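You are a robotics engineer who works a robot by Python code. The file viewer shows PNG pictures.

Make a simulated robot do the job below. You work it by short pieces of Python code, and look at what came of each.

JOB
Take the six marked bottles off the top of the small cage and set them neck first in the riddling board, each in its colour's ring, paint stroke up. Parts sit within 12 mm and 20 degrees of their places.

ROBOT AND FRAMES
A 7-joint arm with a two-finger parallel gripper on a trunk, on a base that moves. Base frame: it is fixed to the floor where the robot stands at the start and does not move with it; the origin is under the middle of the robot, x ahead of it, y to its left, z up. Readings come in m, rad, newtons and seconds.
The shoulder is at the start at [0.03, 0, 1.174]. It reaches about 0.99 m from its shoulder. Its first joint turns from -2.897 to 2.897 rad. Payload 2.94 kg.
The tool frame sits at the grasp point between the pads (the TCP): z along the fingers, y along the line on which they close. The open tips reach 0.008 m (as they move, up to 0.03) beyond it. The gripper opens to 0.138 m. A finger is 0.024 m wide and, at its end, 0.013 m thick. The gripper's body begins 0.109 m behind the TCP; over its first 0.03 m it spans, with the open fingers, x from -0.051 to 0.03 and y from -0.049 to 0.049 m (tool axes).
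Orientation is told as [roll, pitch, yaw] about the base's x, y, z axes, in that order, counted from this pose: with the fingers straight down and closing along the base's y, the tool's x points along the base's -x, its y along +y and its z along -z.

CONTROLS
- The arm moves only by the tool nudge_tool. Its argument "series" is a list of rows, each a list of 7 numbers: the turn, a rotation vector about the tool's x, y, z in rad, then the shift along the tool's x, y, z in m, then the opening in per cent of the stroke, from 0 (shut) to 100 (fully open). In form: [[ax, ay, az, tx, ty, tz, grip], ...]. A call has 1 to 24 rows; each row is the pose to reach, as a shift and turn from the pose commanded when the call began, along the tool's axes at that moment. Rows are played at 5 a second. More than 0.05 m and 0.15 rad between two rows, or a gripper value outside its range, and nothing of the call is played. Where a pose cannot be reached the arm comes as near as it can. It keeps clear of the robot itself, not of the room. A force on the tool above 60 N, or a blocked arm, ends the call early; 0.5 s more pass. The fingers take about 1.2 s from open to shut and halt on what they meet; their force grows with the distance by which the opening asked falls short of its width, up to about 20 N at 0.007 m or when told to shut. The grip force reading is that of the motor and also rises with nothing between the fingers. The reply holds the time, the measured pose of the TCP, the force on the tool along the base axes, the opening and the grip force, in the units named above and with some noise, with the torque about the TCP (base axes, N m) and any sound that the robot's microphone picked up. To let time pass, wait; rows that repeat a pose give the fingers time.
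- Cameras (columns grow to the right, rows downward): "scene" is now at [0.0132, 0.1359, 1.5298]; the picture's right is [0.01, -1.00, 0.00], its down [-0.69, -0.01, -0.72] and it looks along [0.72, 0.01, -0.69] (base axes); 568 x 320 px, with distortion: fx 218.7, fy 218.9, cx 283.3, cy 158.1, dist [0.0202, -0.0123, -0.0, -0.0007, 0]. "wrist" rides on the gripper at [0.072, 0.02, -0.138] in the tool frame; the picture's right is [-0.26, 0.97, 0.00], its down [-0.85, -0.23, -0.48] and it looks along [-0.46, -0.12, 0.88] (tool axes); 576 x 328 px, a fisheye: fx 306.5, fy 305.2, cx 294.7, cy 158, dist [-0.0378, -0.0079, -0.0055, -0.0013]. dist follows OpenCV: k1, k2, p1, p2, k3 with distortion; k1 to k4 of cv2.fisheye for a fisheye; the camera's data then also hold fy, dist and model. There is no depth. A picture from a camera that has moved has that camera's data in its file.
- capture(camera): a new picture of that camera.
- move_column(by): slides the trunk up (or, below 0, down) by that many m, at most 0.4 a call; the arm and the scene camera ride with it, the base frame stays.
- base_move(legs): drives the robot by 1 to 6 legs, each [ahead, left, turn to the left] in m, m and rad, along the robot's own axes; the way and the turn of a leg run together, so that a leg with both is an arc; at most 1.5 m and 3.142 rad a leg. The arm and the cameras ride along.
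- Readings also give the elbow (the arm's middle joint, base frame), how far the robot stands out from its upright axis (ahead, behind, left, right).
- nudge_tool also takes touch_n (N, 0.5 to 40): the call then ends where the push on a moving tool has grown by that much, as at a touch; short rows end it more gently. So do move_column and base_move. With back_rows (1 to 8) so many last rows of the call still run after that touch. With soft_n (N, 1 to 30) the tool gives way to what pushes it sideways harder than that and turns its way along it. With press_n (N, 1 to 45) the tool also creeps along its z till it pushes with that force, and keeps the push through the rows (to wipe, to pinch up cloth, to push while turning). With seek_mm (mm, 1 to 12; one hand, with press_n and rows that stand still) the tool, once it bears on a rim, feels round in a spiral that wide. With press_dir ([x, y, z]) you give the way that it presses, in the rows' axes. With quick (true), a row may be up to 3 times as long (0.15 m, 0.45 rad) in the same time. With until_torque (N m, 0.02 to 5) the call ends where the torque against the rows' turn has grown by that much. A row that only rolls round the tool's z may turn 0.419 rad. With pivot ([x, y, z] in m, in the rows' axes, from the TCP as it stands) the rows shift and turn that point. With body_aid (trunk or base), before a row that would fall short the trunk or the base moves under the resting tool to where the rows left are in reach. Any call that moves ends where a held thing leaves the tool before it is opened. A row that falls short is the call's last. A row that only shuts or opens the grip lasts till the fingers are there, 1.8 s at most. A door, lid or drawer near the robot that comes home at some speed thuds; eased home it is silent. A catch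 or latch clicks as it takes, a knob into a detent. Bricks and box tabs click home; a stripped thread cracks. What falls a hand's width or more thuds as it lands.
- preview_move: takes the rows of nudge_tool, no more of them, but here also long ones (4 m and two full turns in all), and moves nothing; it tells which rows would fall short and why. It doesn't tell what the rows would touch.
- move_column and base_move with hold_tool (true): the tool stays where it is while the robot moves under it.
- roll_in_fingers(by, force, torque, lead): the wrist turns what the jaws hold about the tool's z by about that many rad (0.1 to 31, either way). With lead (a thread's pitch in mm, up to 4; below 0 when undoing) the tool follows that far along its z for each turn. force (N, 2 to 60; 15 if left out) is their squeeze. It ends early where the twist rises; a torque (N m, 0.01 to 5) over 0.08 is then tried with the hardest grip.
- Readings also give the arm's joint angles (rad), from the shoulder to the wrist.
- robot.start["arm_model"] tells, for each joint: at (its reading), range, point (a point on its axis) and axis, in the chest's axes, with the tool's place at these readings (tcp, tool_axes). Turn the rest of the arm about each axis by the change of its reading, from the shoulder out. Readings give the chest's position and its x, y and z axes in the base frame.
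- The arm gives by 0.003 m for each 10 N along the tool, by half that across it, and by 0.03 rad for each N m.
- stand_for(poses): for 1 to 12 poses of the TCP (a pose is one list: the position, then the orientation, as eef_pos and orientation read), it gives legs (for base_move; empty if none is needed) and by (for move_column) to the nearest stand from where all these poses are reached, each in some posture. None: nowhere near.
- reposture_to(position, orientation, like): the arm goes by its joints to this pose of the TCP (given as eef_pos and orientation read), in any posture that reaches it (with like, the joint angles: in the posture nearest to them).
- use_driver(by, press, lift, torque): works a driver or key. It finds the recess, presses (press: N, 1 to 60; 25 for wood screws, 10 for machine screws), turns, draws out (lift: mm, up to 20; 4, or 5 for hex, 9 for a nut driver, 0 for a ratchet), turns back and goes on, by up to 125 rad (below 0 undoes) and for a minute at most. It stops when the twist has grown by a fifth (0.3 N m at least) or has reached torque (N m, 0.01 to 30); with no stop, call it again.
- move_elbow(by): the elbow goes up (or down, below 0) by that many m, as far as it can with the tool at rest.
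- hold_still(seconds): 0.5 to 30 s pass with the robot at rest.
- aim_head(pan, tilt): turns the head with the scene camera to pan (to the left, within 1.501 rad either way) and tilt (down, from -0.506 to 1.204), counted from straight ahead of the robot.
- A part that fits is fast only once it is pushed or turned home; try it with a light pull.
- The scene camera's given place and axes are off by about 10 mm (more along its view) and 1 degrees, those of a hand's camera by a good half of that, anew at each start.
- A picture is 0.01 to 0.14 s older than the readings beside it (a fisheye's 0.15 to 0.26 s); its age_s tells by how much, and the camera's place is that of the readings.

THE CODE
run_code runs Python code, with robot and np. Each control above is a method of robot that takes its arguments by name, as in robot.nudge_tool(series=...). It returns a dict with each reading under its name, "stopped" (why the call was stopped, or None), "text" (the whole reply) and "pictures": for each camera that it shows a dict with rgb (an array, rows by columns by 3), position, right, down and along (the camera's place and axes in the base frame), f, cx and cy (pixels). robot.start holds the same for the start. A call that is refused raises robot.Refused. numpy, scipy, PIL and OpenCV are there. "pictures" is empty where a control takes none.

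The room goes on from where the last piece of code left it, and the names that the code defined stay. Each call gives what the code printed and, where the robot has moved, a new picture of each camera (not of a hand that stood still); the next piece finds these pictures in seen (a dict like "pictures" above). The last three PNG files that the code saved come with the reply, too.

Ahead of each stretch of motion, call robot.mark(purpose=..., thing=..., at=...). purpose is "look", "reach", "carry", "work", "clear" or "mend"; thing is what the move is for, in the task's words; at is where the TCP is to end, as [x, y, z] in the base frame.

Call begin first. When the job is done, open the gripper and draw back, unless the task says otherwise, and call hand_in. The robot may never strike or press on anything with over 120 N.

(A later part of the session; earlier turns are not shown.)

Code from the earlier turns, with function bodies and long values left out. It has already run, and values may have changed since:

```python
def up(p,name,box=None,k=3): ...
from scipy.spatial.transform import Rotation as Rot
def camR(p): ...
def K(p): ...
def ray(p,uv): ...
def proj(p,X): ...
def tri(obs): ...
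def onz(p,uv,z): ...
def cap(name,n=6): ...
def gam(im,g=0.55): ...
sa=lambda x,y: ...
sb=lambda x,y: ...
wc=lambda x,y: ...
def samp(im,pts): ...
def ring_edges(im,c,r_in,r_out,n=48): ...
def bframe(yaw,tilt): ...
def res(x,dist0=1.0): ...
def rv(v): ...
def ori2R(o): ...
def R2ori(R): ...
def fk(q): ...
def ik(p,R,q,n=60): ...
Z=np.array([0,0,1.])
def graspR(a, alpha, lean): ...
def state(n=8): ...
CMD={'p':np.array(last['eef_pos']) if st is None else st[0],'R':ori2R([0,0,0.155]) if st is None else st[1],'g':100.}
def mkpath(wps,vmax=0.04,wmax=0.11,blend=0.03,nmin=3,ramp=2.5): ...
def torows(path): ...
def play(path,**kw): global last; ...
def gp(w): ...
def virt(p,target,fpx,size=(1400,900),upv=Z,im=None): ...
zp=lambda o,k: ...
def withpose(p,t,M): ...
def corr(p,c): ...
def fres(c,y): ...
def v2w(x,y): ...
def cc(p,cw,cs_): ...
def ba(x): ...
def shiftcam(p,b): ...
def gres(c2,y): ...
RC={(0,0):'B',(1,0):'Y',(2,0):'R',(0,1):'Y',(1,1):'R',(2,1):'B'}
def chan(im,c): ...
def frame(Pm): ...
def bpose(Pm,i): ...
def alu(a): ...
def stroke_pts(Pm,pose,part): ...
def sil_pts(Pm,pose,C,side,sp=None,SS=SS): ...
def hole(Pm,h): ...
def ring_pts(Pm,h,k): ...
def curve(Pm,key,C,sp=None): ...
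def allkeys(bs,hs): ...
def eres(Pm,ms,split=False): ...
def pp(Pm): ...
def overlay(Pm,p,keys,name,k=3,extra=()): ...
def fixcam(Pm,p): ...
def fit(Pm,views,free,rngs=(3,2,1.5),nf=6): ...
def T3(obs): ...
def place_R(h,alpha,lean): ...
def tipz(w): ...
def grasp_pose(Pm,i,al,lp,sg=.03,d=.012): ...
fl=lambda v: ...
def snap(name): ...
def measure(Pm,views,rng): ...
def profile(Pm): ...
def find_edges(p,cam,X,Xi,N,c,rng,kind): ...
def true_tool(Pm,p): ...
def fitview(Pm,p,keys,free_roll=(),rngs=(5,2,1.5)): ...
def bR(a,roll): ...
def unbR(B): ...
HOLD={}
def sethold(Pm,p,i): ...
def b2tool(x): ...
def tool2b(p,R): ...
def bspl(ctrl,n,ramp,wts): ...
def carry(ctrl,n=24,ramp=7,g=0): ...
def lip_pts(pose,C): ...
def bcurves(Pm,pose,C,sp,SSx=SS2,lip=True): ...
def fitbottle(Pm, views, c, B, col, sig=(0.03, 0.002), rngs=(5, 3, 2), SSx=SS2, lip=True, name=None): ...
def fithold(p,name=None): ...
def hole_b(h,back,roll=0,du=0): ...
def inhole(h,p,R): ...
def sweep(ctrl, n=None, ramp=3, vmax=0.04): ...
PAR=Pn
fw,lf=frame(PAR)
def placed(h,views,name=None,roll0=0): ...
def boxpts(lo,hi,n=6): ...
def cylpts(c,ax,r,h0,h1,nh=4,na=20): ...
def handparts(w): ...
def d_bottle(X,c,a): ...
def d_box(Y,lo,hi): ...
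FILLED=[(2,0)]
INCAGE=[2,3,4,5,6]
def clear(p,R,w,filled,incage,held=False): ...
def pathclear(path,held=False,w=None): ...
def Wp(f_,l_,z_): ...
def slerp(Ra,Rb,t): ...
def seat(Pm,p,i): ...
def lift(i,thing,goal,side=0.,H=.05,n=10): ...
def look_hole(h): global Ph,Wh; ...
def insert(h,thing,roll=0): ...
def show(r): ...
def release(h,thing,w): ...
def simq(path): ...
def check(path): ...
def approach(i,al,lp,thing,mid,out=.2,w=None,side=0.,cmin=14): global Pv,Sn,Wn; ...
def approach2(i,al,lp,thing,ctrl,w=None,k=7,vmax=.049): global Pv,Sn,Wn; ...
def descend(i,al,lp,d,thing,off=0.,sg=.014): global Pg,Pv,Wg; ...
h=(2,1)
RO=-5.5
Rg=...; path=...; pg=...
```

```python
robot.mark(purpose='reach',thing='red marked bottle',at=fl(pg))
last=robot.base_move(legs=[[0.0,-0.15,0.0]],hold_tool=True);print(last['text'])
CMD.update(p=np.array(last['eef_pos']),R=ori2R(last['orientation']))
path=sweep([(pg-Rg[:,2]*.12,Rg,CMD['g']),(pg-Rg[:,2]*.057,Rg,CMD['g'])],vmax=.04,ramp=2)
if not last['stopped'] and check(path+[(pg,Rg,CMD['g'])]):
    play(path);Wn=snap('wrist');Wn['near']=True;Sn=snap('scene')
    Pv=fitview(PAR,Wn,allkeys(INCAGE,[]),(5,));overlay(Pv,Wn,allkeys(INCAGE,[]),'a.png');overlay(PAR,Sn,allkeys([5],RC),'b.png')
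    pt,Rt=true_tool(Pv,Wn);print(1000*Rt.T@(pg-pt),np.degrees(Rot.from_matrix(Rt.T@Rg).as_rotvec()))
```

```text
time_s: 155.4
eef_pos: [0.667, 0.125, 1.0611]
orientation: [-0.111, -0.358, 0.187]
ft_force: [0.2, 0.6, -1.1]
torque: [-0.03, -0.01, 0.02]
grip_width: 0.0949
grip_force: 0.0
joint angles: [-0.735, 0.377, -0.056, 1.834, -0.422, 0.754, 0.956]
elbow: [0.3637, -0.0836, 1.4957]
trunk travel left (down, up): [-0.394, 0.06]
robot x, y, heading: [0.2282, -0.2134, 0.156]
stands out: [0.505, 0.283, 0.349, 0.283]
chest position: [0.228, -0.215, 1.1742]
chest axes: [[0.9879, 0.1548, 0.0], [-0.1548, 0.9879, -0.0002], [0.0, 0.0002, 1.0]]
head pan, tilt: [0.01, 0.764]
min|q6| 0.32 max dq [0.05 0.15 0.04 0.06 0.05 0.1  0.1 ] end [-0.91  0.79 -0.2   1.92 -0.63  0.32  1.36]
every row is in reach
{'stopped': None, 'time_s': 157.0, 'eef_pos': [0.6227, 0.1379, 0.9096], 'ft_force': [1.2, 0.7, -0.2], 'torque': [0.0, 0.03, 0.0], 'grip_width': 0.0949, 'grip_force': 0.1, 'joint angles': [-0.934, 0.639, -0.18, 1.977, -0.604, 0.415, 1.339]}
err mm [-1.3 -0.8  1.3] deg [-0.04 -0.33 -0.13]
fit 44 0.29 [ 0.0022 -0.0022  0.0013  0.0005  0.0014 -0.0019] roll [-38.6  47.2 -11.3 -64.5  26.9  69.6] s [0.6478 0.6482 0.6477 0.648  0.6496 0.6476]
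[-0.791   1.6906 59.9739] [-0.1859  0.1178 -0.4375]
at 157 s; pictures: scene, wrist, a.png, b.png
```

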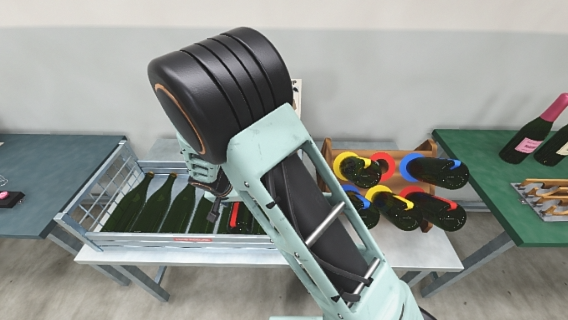

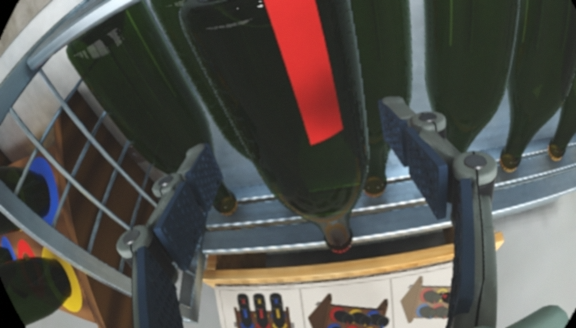

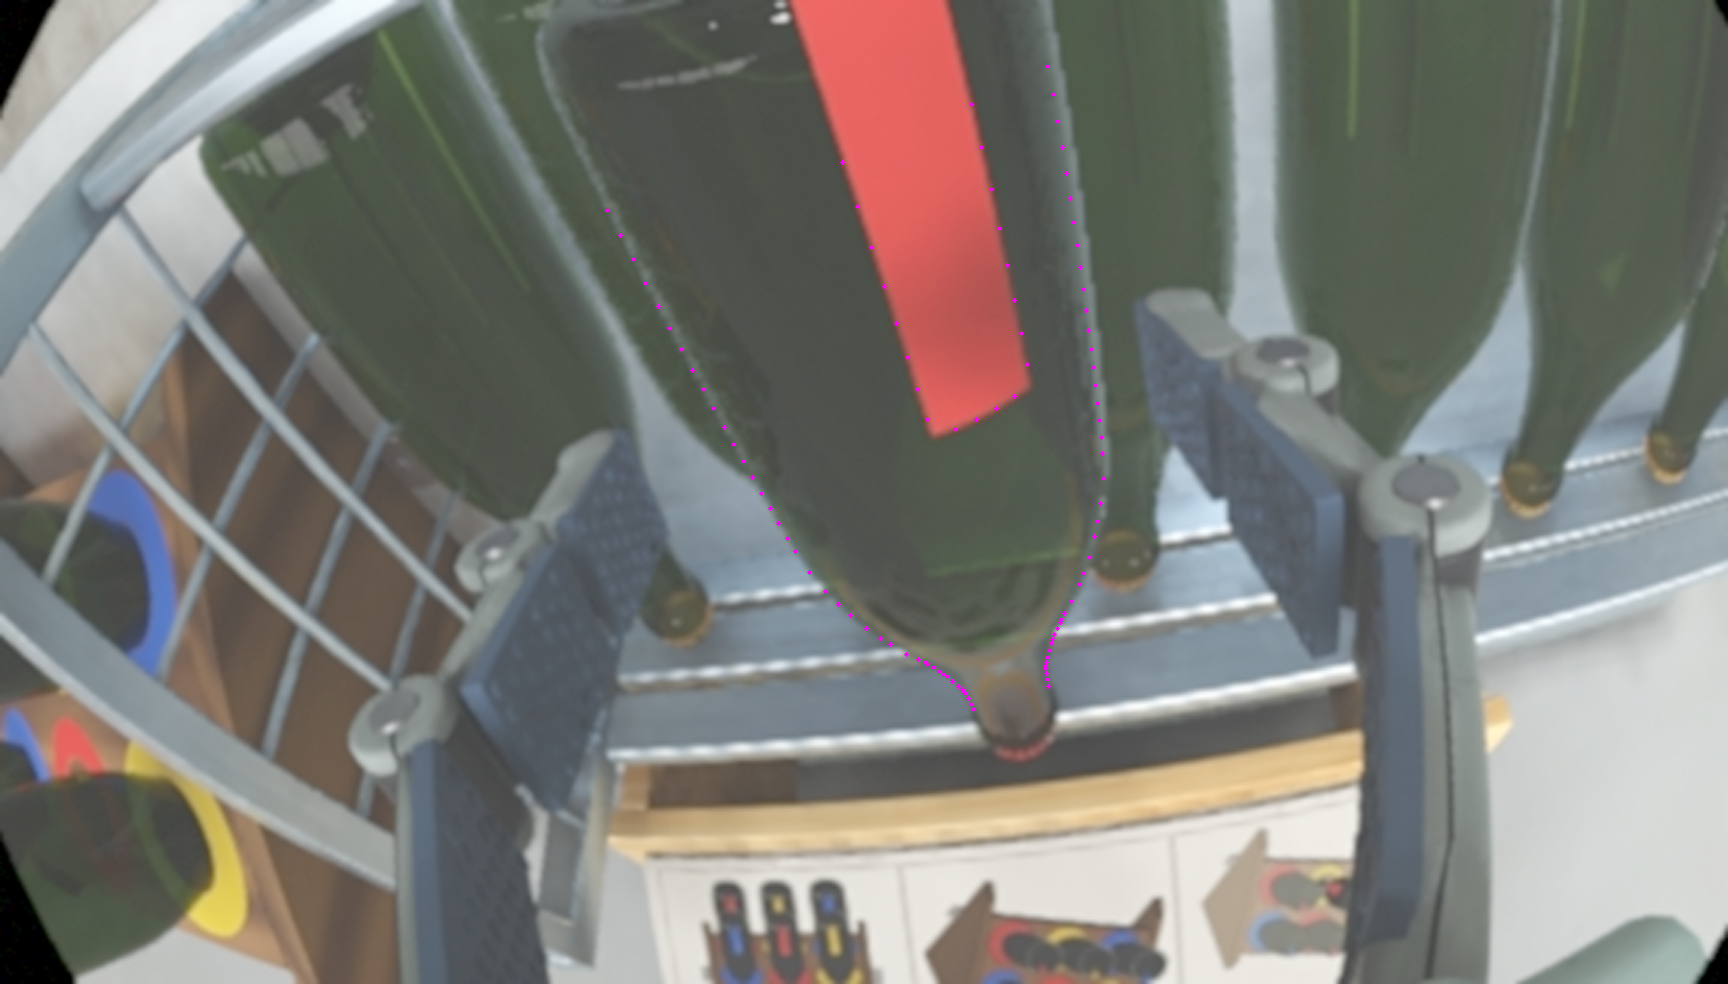

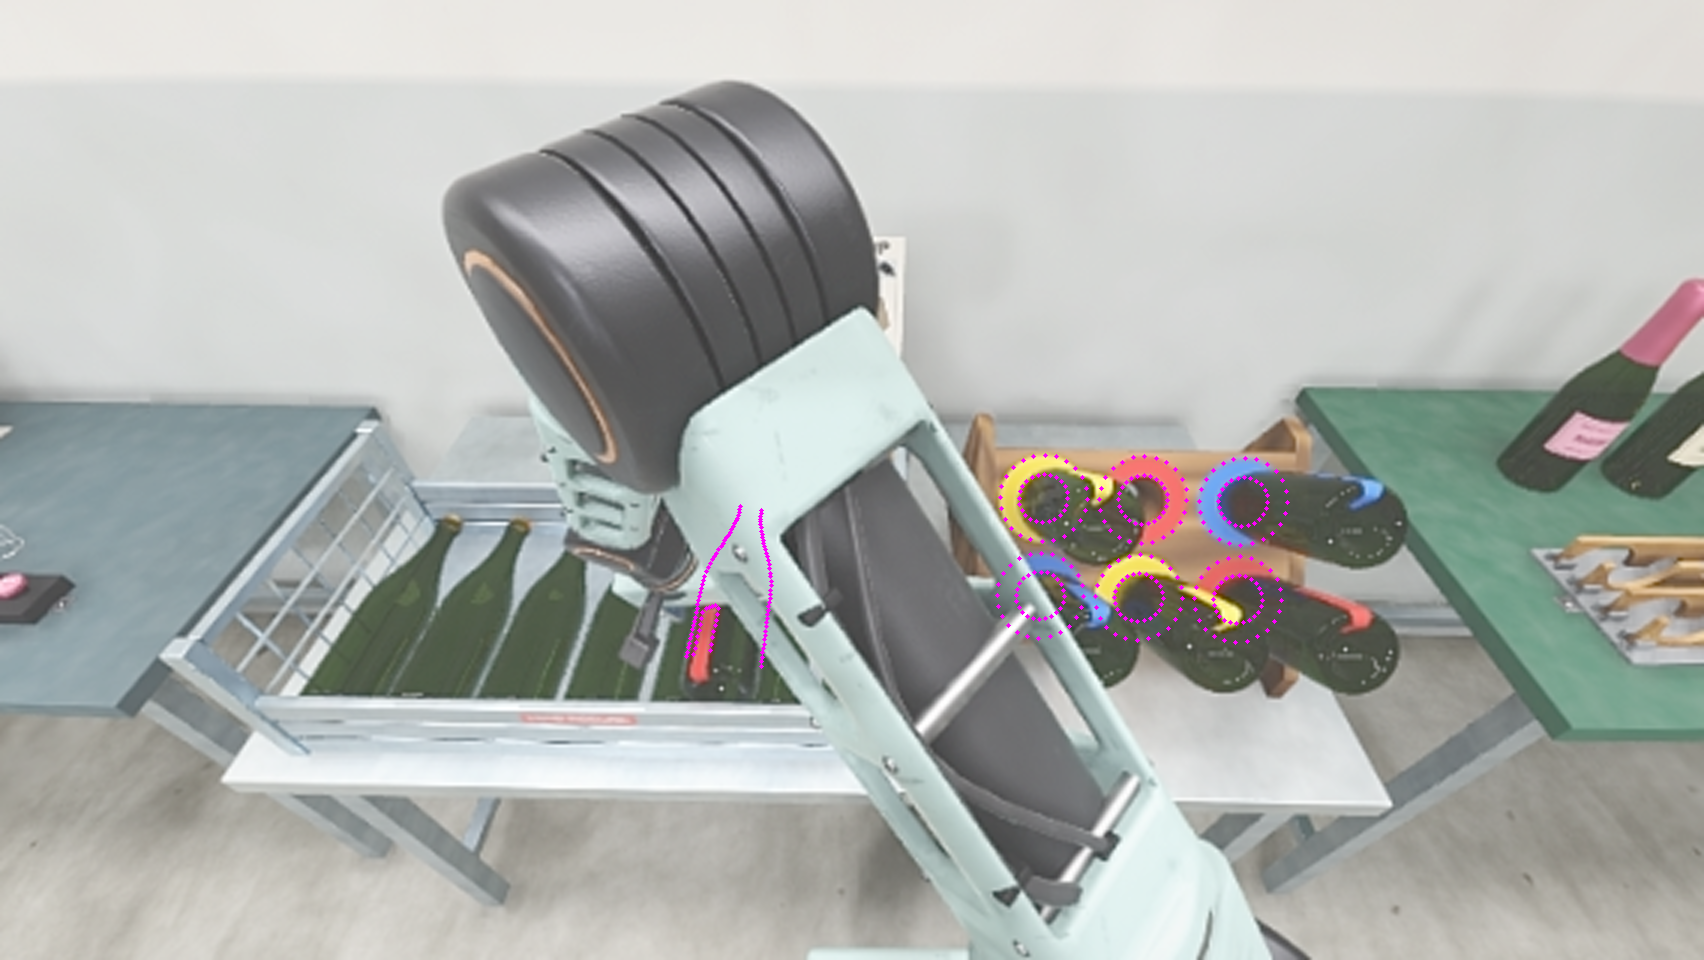

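```python
descend(5,69,7,.016,'red marked bottle',sg=.0125)
```

```text
{'stopped': None, 'time_s': 159.8, 'eef_pos': [0.6467, 0.1376, 0.8535], 'ft_force': [-1.1, 0.3, 4.3], 'torque': [0.22, 0.07, 0.03], 'grip_width': 0.0954, 'grip_force': 0.9, 'joint angles': [-0.911, 0.796, -0.204, 1.897, -0.618, 0.333, 1.339]}
err mm [ 0.6  1.3 -1.9] deg [0.3  0.1  0.45]
fit 54 0.45 [ 0.0097 -0.0079  0.0029  0.0008  0.0024 -0.0012] roll [-38.6  47.2 -11.3 -64.5  26.9  69.6] s [0.6478 0.6482 0.6477 0.648  0.6496 0.6476]
pads at s=12.6 mm, 16.1 mm from the tips, side -1.0 mm
{'stopped': None, 'time_s': 161.1, 'eef_pos': [0.6457, 0.1396, 0.8558], 'ft_force': [-1.1, 0.1, 7.2], 'torque': [-0.03, 0.05, -0.06], 'grip_width': 0.0866, 'grip_force': 19.9, 'joint angles': [-0.915, 0.792, -0.206, 1.897, -0.618, 0.335, 1.34]}
extra {'mean force': [-1.01, 0.66, 5.72]}
err mm [-0.4  3.3  0.4] deg [ 0.32 -0.02  0.45]
fit 49 0.44 [ 0.0079 -0.0041  0.0024  0.0004  0.0002 -0.0008] roll [-38.6  47.2 -11.3 -64.5  26.9  69.6] s [0.6478 0.6482 0.6477 0.648  0.6496 0.6476]
pads at s=11.7 mm, 14.6 mm from the tips, side -1.2 mm
hold [-0.0031 -0.0012  0.0118] [-0.9357 -0.001   0.3528]
at 161 s; pictures: scene, wrist, a.png
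```

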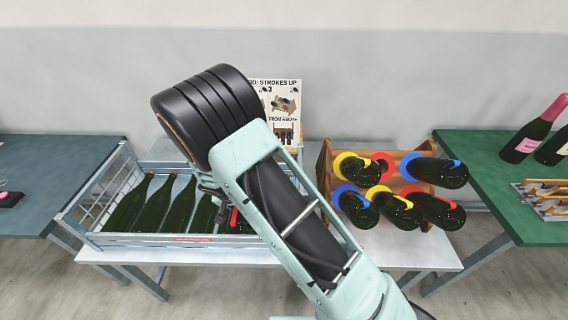

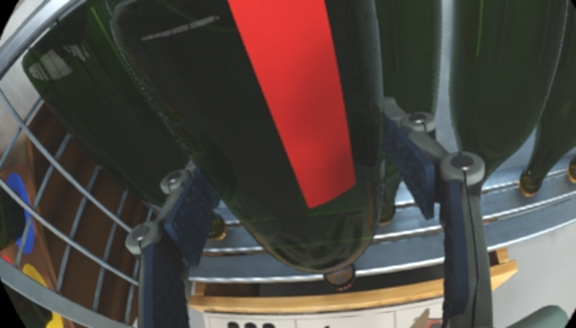

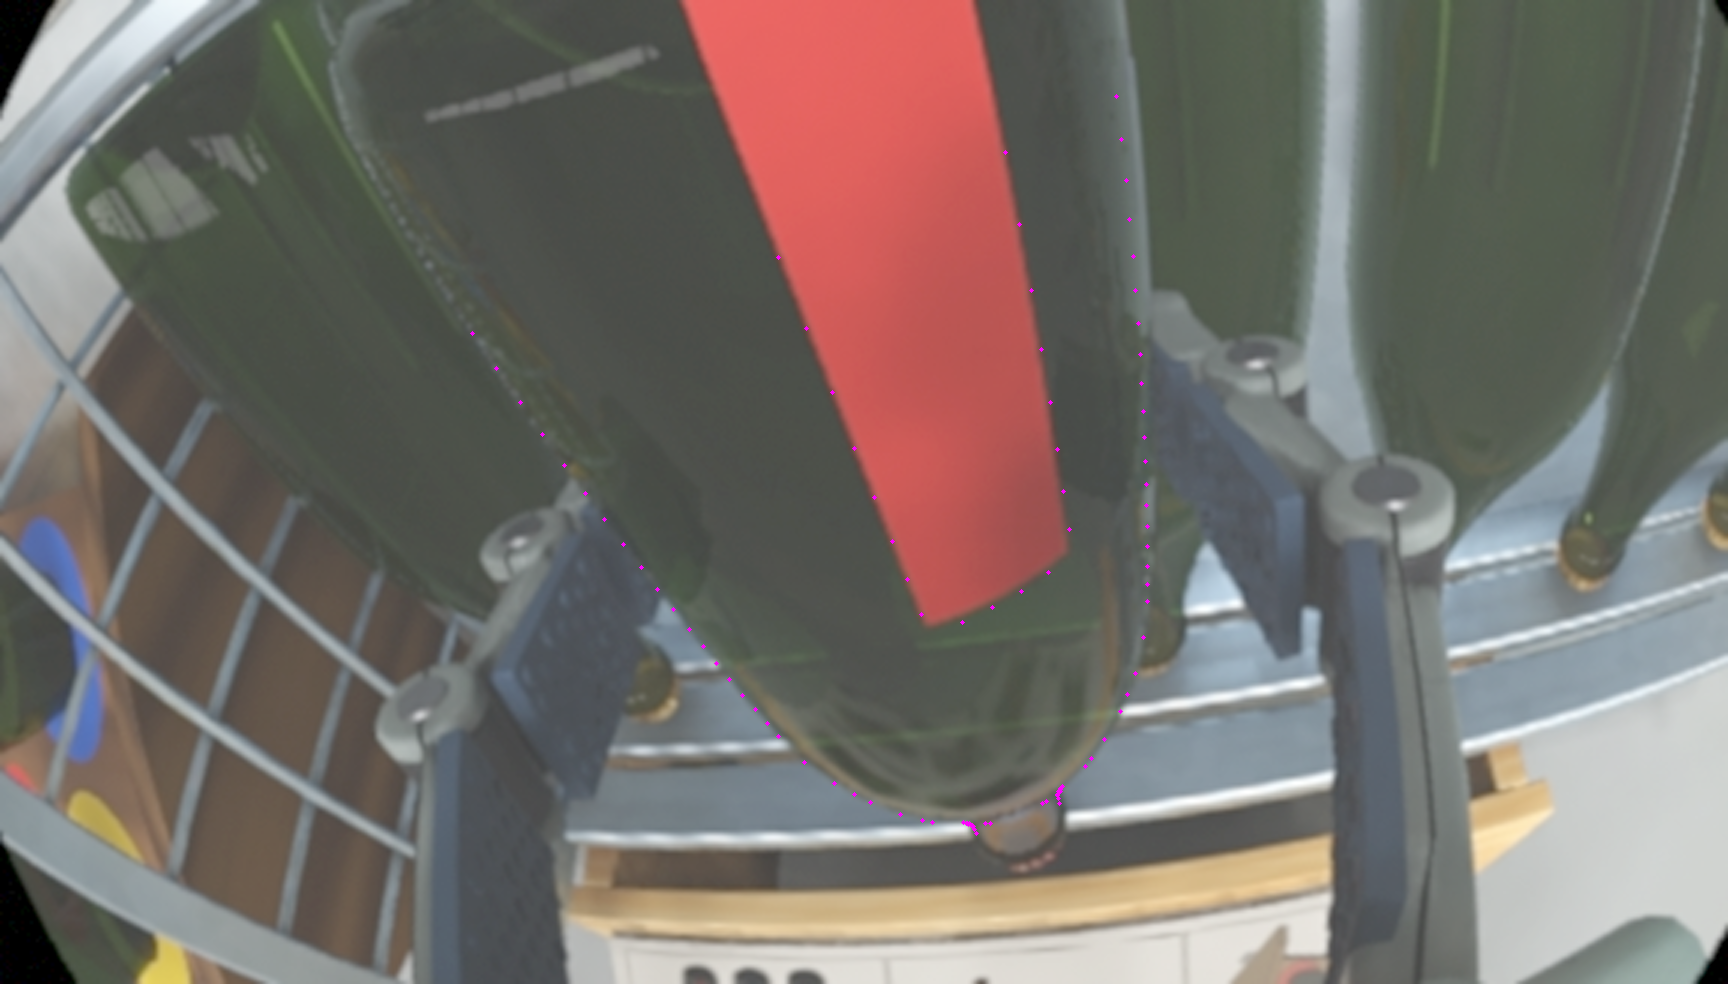

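```python
h=(1,1);HOLD['c'][1]=-.0004
if lift(5,'red marked bottle',b2tool(hole_b(h,.1))[0],H=.07,n=11):
    x0=tool2b(CMD['p'],CMD['R'])
    e1=hole_b(h,.29,5,du=.12);e1[3]=31
    path,X=carry([[x0[0],x0[1]-.01,1.02,0,x0[4],0],[.65,-.12,1.17,9,20,0],[.63,-.33,1.235,21,11,0],e1,hole_b(h,.265,2,du=.04),hole_b(h,.24,2)],n=24,ramp=6)
    if pathclear(path[3:],True)>20 and check(path[:-1]+[(*b2tool(hole_b(h,.088,2)),0)]):
        play(path);look_hole(h)
```

```text
max step 0.011 max acc 0.13
{'stopped': None, 'time_s': 163.6, 'eef_pos': [0.6483, 0.138, 0.9225], 'ft_force': [-0.1, 0.4, -15.6], 'torque': [0.05, 0.04, 0.01], 'grip_width': 0.0866, 'grip_force': 20.3, 'joint angles': [-0.86, 0.632, -0.143, 1.916, -0.569, 0.473, 1.232]}
err mm [ 2.2  1.7 -2.9] deg [0.06 0.17 0.36]
CoM s 0.010026702438270986
max step 0.04 max acc 0.46
clearance [(27.0, 20, 'bottle', 'board'), (33.6, 20, 'fing', (0, 1)), (35.9, 20, 'fing', (2, 1)), (37.8, 20, 'bottle', (1, 0)), (38.0, 20, 'bottle', (0, 1)), (38.0, 19, 'bottle', (2, 1))]
min|q6| 0.47 max dq [0.09 0.39 0.08 0.43 0.13 0.09 0.14] end [ 0.31  0.98 -0.42  1.01  0.41  1.65 -0.52]
every row is in reach
{'stopped': None, 'time_s': 169.4, 'eef_pos': [0.6648, -0.3821, 1.1025], 'ft_force': [-0.4, -0.1, -15.8], 'torque': [-0.02, -0.05, -0.03], 'grip_width': 0.0866, 'grip_force': 19.5, 'joint angles': [0.3, 0.593, -0.445, 1.431, 0.264, 1.606, -0.613]}
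err mm [ 4.1  1.5 -3.6] deg [ 0.01 -0.21  0.53]
fit 61 0.09 [-0.003  -0.0002 -0.0011 -0.0003  0.0021  0.0007] roll [-38.6  47.2 -11.3 -64.5  24.7  69.6] s [0.6478 0.6482 0.6477 0.648  0.648  0.6476]
balance pt (right,up,in) mm [   1.     2.7 -231.1] at face [-0.2  4.  -0. ] lip [ -0.1   3.8 -29.1] roll 2.3
contact force (right,up,in) [ 0.  -0.5 -0.1]
at 169 s; pictures: scene, wrist, a.png
```

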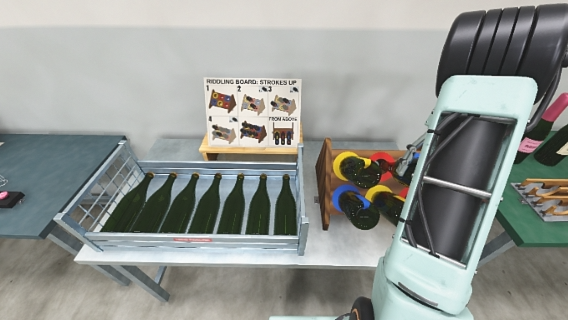

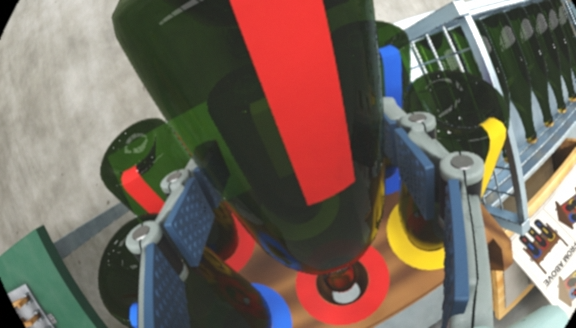

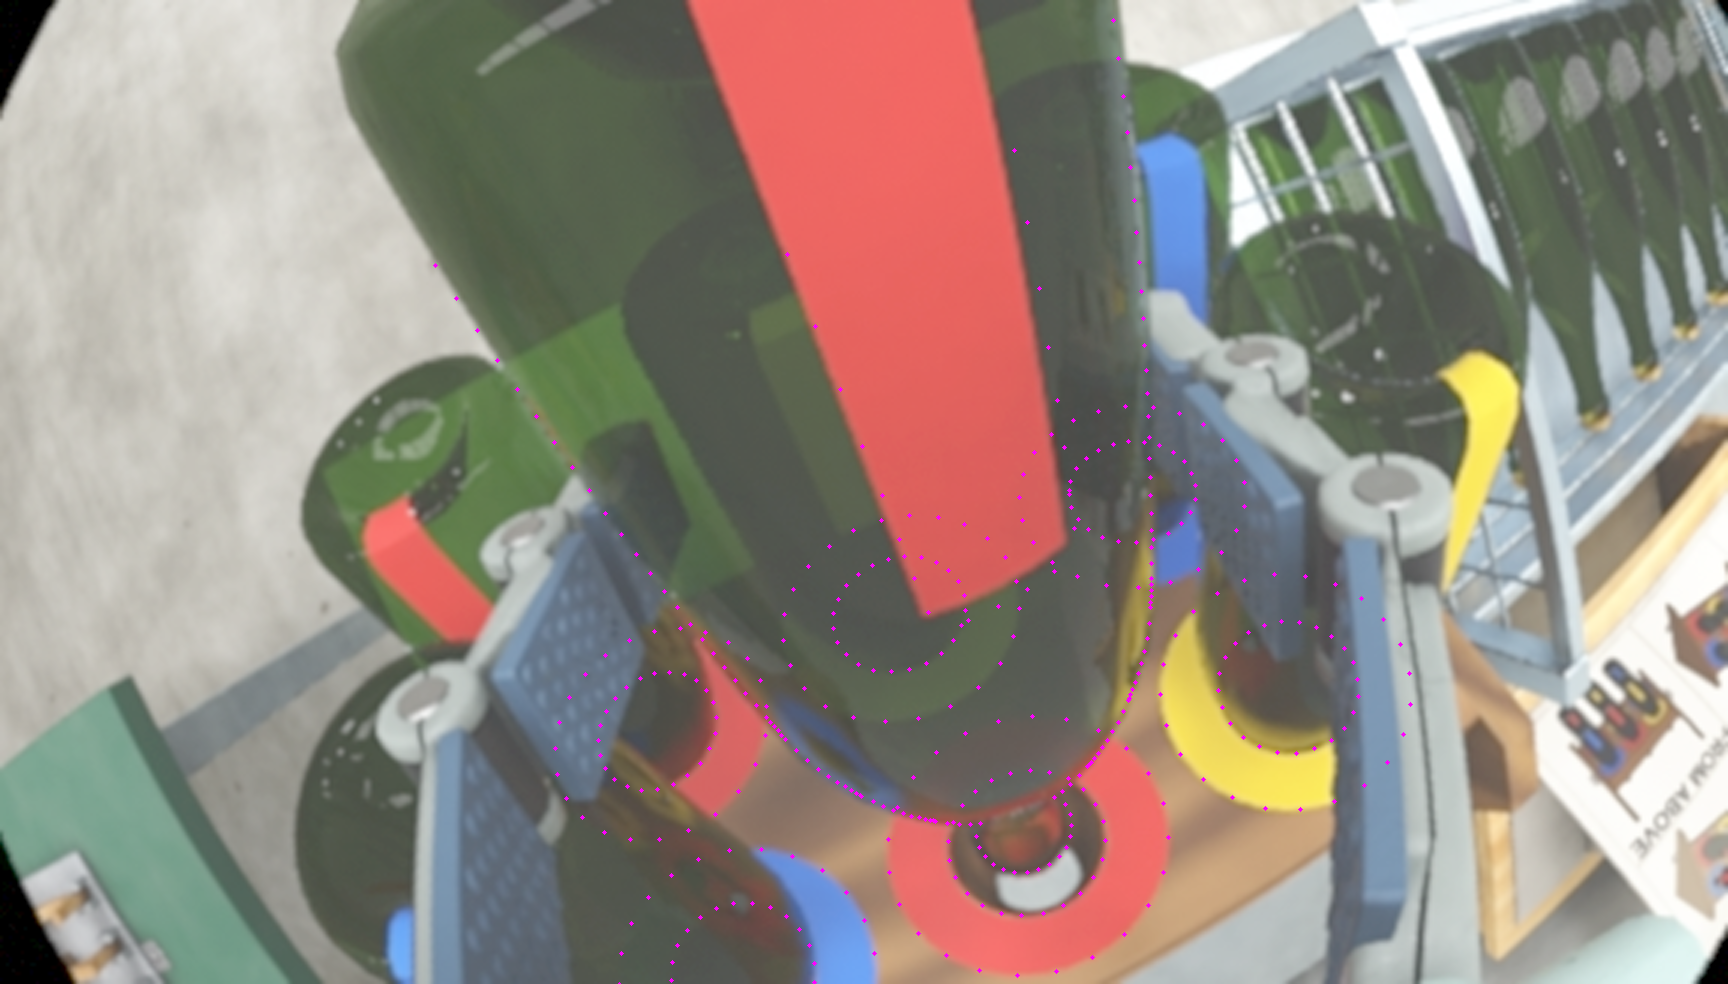

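```python
c,B=fithold(Wh,'b.png')
if np.linalg.norm(c+B[:,0]*.2-HOLD['c']-HOLD['B'][:,0]*.2)<.005 and abs(c[1])<.0015: HOLD.update(c=c,B=B)
inhole(h,*true_tool(Ph,Wh))
insert(h,'red marked bottle',2)
print(clear(*true_tool(Ph,Wh),.098,FILLED,[])[:4])
```

```text
bottle fit 31 0.09 [ 1.51 -0.92 -0.61] [-0.7  0.7 -2.6]
in hand [-0.0015 -0.0006  0.014 ] [-0.9421 -0.0057  0.3353]
balance pt (right,up,in) mm [   0.4    0.1 -231.7] at face [ 1.5  5.1 -0.1] lip [  1.4   4.5 -29.8] roll 1.3
contact force (right,up,in) [ 0.  -0.5 -0.1]
min|q6| 1.61 max dq [0.01 0.05 0.01 0.07 0.01 0.01 0.02] end [ 0.32  1.   -0.37  0.97  0.36  1.66 -0.49]
every row is in reach
time_s: 175.7
eef_pos: [0.7679, -0.3666, 1.0147]
orientation: [0.25, 0.384, 0.042]
ft_force: [-1.3, -0.3, -16.6]
torque: [-0.07, 0.18, 0.02]
grip_width: 0.0866
grip_force: 19.3
joint angles: [0.326, 0.963, -0.363, 1.016, 0.344, 1.663, -0.496]
elbow: [0.5649, -0.277, 1.3513]
joints allow a turn about the tool's z of: [3.84, -2.793]
trunk travel left (down, up): [-0.394, 0.06]
robot x, y, heading: [0.2283, -0.2135, 0.156]
stands out: [0.659, 0.283, 0.283, 0.368]
chest position: [0.2283, -0.217, 1.1747]
chest axes: [[0.9879, 0.1548, -0.0014], [-0.1548, 0.9879, 0.0007], [0.0015, -0.0005, 1.0]]
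head pan, tilt: [0.01, 0.764]
stopped in row 9: the force on the tool changed by as much as was asked; the commanded pose now lies on the row's line, as far along as the tool got
{'stopped': "stopped in row 9: the force on the tool changed by as much as was asked; the commanded pose now lies on the row's line, as far along as the tool got", 'time_s': 175.7, 'eef_pos': [0.7679, -0.3666, 1.0147], 'ft_force': [-1.3, -0.3, -16.6], 'torque': [-0.07, 0.18, 0.02], 'grip_width': 0.0866, 'grip_force': 19.3, 'joint angles': [0.326, 0.963, -0.363, 1.016, 0.344, 1.663, -0.496]}
err mm [0. 0. 0.] deg [0. 0. 0.]
fit 31 0.27 [-0.0018 -0.0004  0.0016 -0.0004  0.0018 -0.0004] roll [-38.6  47.2 -11.3 -64.5  24.7  69.6] s [0.6478 0.6482 0.6477 0.648  0.648  0.6476]
balance pt (right,up,in) mm [ -0.7  -1.8 -98.4] at face [-0.6 -3.3 -0. ] lip [ -0.5  -4.9 103.6] roll 1.6
contact force (right,up,in) [ 0.1 -1.7 -0.3]
[(6.7, 'fing', (2, 1)), (16.9, 'fing', (0, 1)), (53.3, 'body', (2, 1)), (61.0, 'fing', (1, 0))]
at 176 s; pictures: scene, wrist, b.png, a.png
```

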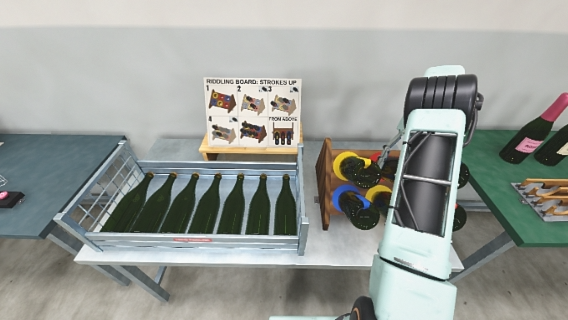

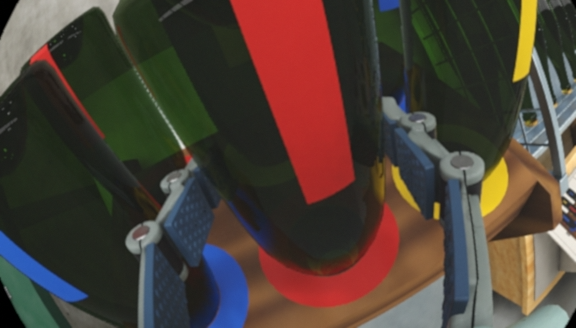

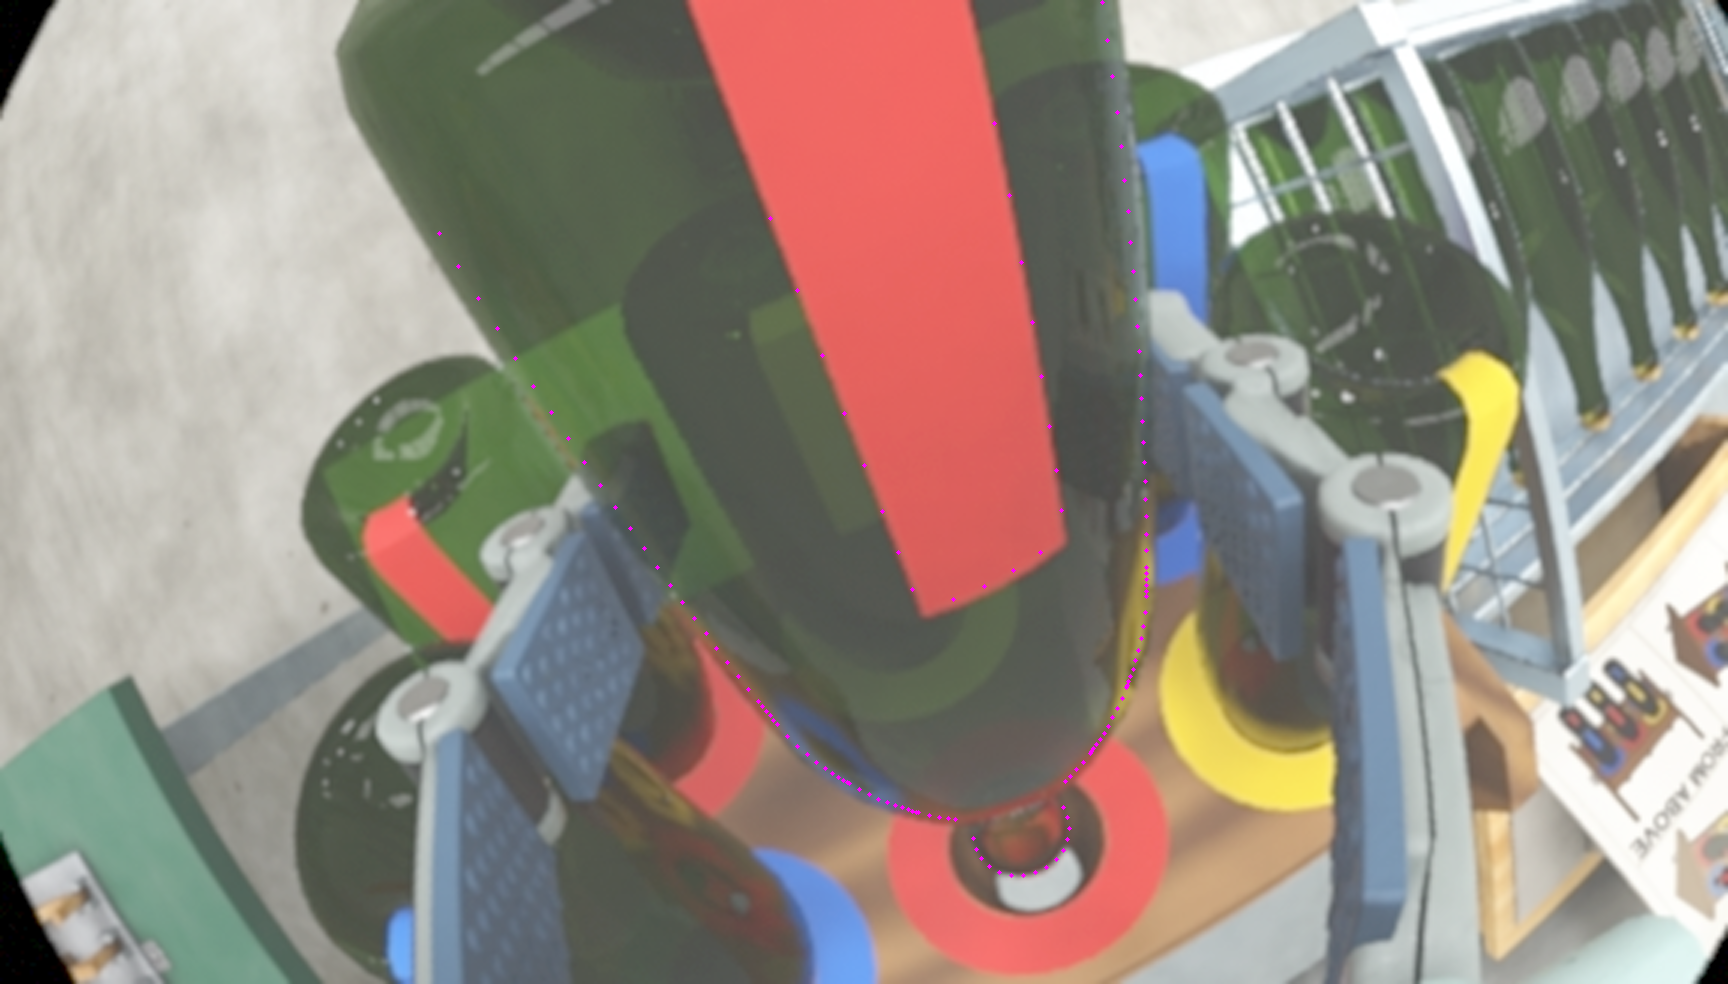

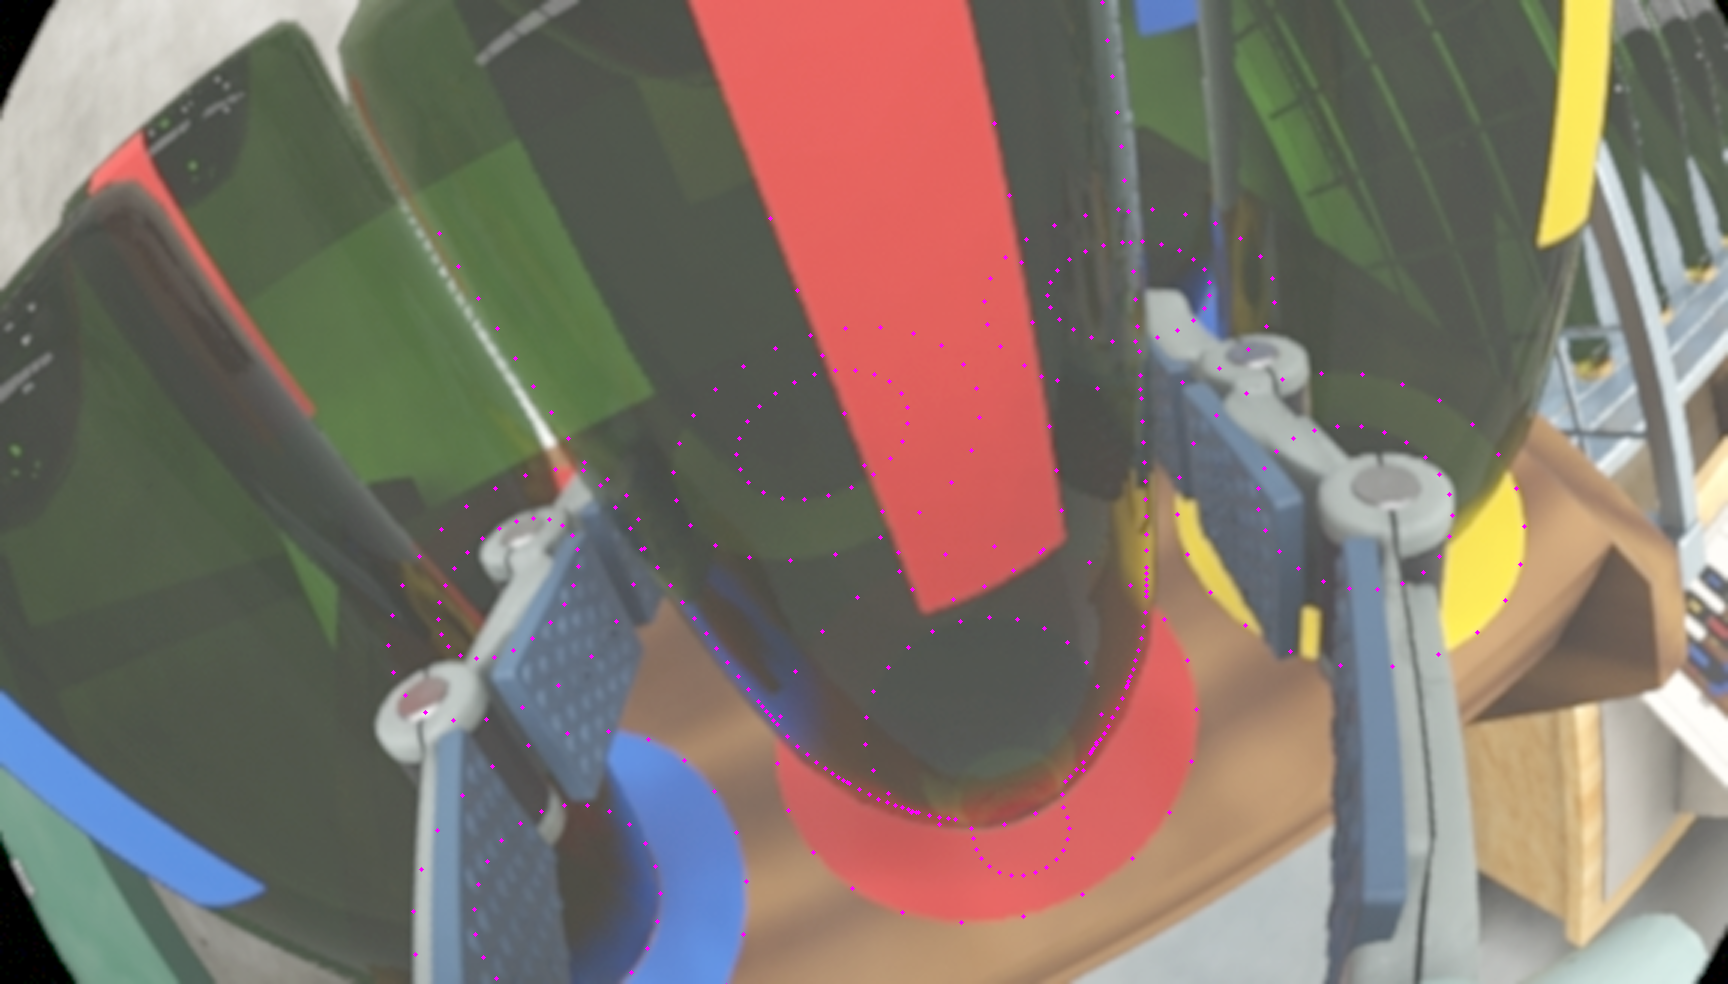

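```python
if release(h,'red marked bottle',.098):
    p,R=CMD['p'],CMD['R'];_,r,u,n=hole(PAR,h);dv=-n*.55-R[:,2]*.65
    pe=p+dv*.2+lf*.03-fw*.02
    path=sweep([(p+dv*.07,R,CMD['g']),(p+dv*.12,R,CMD['g']),(p+dv*.16,R,CMD['g']),(pe,R,100)],vmax=.03)
    path=[(a,b,g if j<6 else min(100,CMD['g']+(j-5)*8)) for j,(a,b,g) in enumerate(path)]
    print(len(path),[g for a,b,g in path]);c0=pathclear(path)
    robot.mark(purpose='clear',thing='red marked bottle',at=fl(pe))
    if c0>3 and check(path):
        play(path);WF=snap('wrist');WF['near']=True;SF=snap('scene');up(gam(WF['rgb'],.7),'a.png');up(gam(SF['rgb'],.7),'b.png')
```

```text
{'stopped': None, 'time_s': 177.2, 'eef_pos': [0.7685, -0.3663, 1.0149], 'ft_force': [-0.2, -0.4, 0.6], 'torque': [0.05, 0.04, 0.05], 'grip_width': 0.0984, 'grip_force': 0.1, 'joint angles': [0.328, 0.965, -0.361, 1.011, 0.347, 1.662, -0.496]}
extra {'mean force': [0.01, -0.08, -1.57]}
err mm [-0.9  1.6 -0.2] deg [ 0.32 -0.44  0.09]
10 [71.01, 71.01, 71.01, 71.01, 71.01, 71.35, 79.01449275362319, 87.01449275362319, 95.01449275362319, 100]
clearance [(4.3, 1, 'fing', (1, 1)), (5.6, 1, 'fing', (2, 1)), (18.1, 0, 'fing', (0, 1)), (55.4, 0, 'body', (2, 1)), (60.7, 0, 'cam', (1, 1)), (63.6, 0, 'body', (1, 1))]
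min|q6| 1.66 max dq [0.01 0.06 0.01 0.05 0.01 0.06 0.01] end [ 0.35  0.69 -0.41  0.97  0.27  1.98 -0.52]
every row is in reach
{'stopped': None, 'time_s': 179.7, 'eef_pos': [0.7088, -0.3818, 1.2028], 'ft_force': [0.4, 0.3, 0.2], 'torque': [0.01, 0.01, -0.01], 'grip_width': 0.1377, 'grip_force': 0.1, 'joint angles': [0.361, 0.679, -0.386, 0.986, 0.253, 1.962, -0.515]}
err mm [-1.5  1.  -0. ] deg [-0.16 -0.35 -0.  ]
at 180 s; pictures: scene, wrist, a.png, b.png
```

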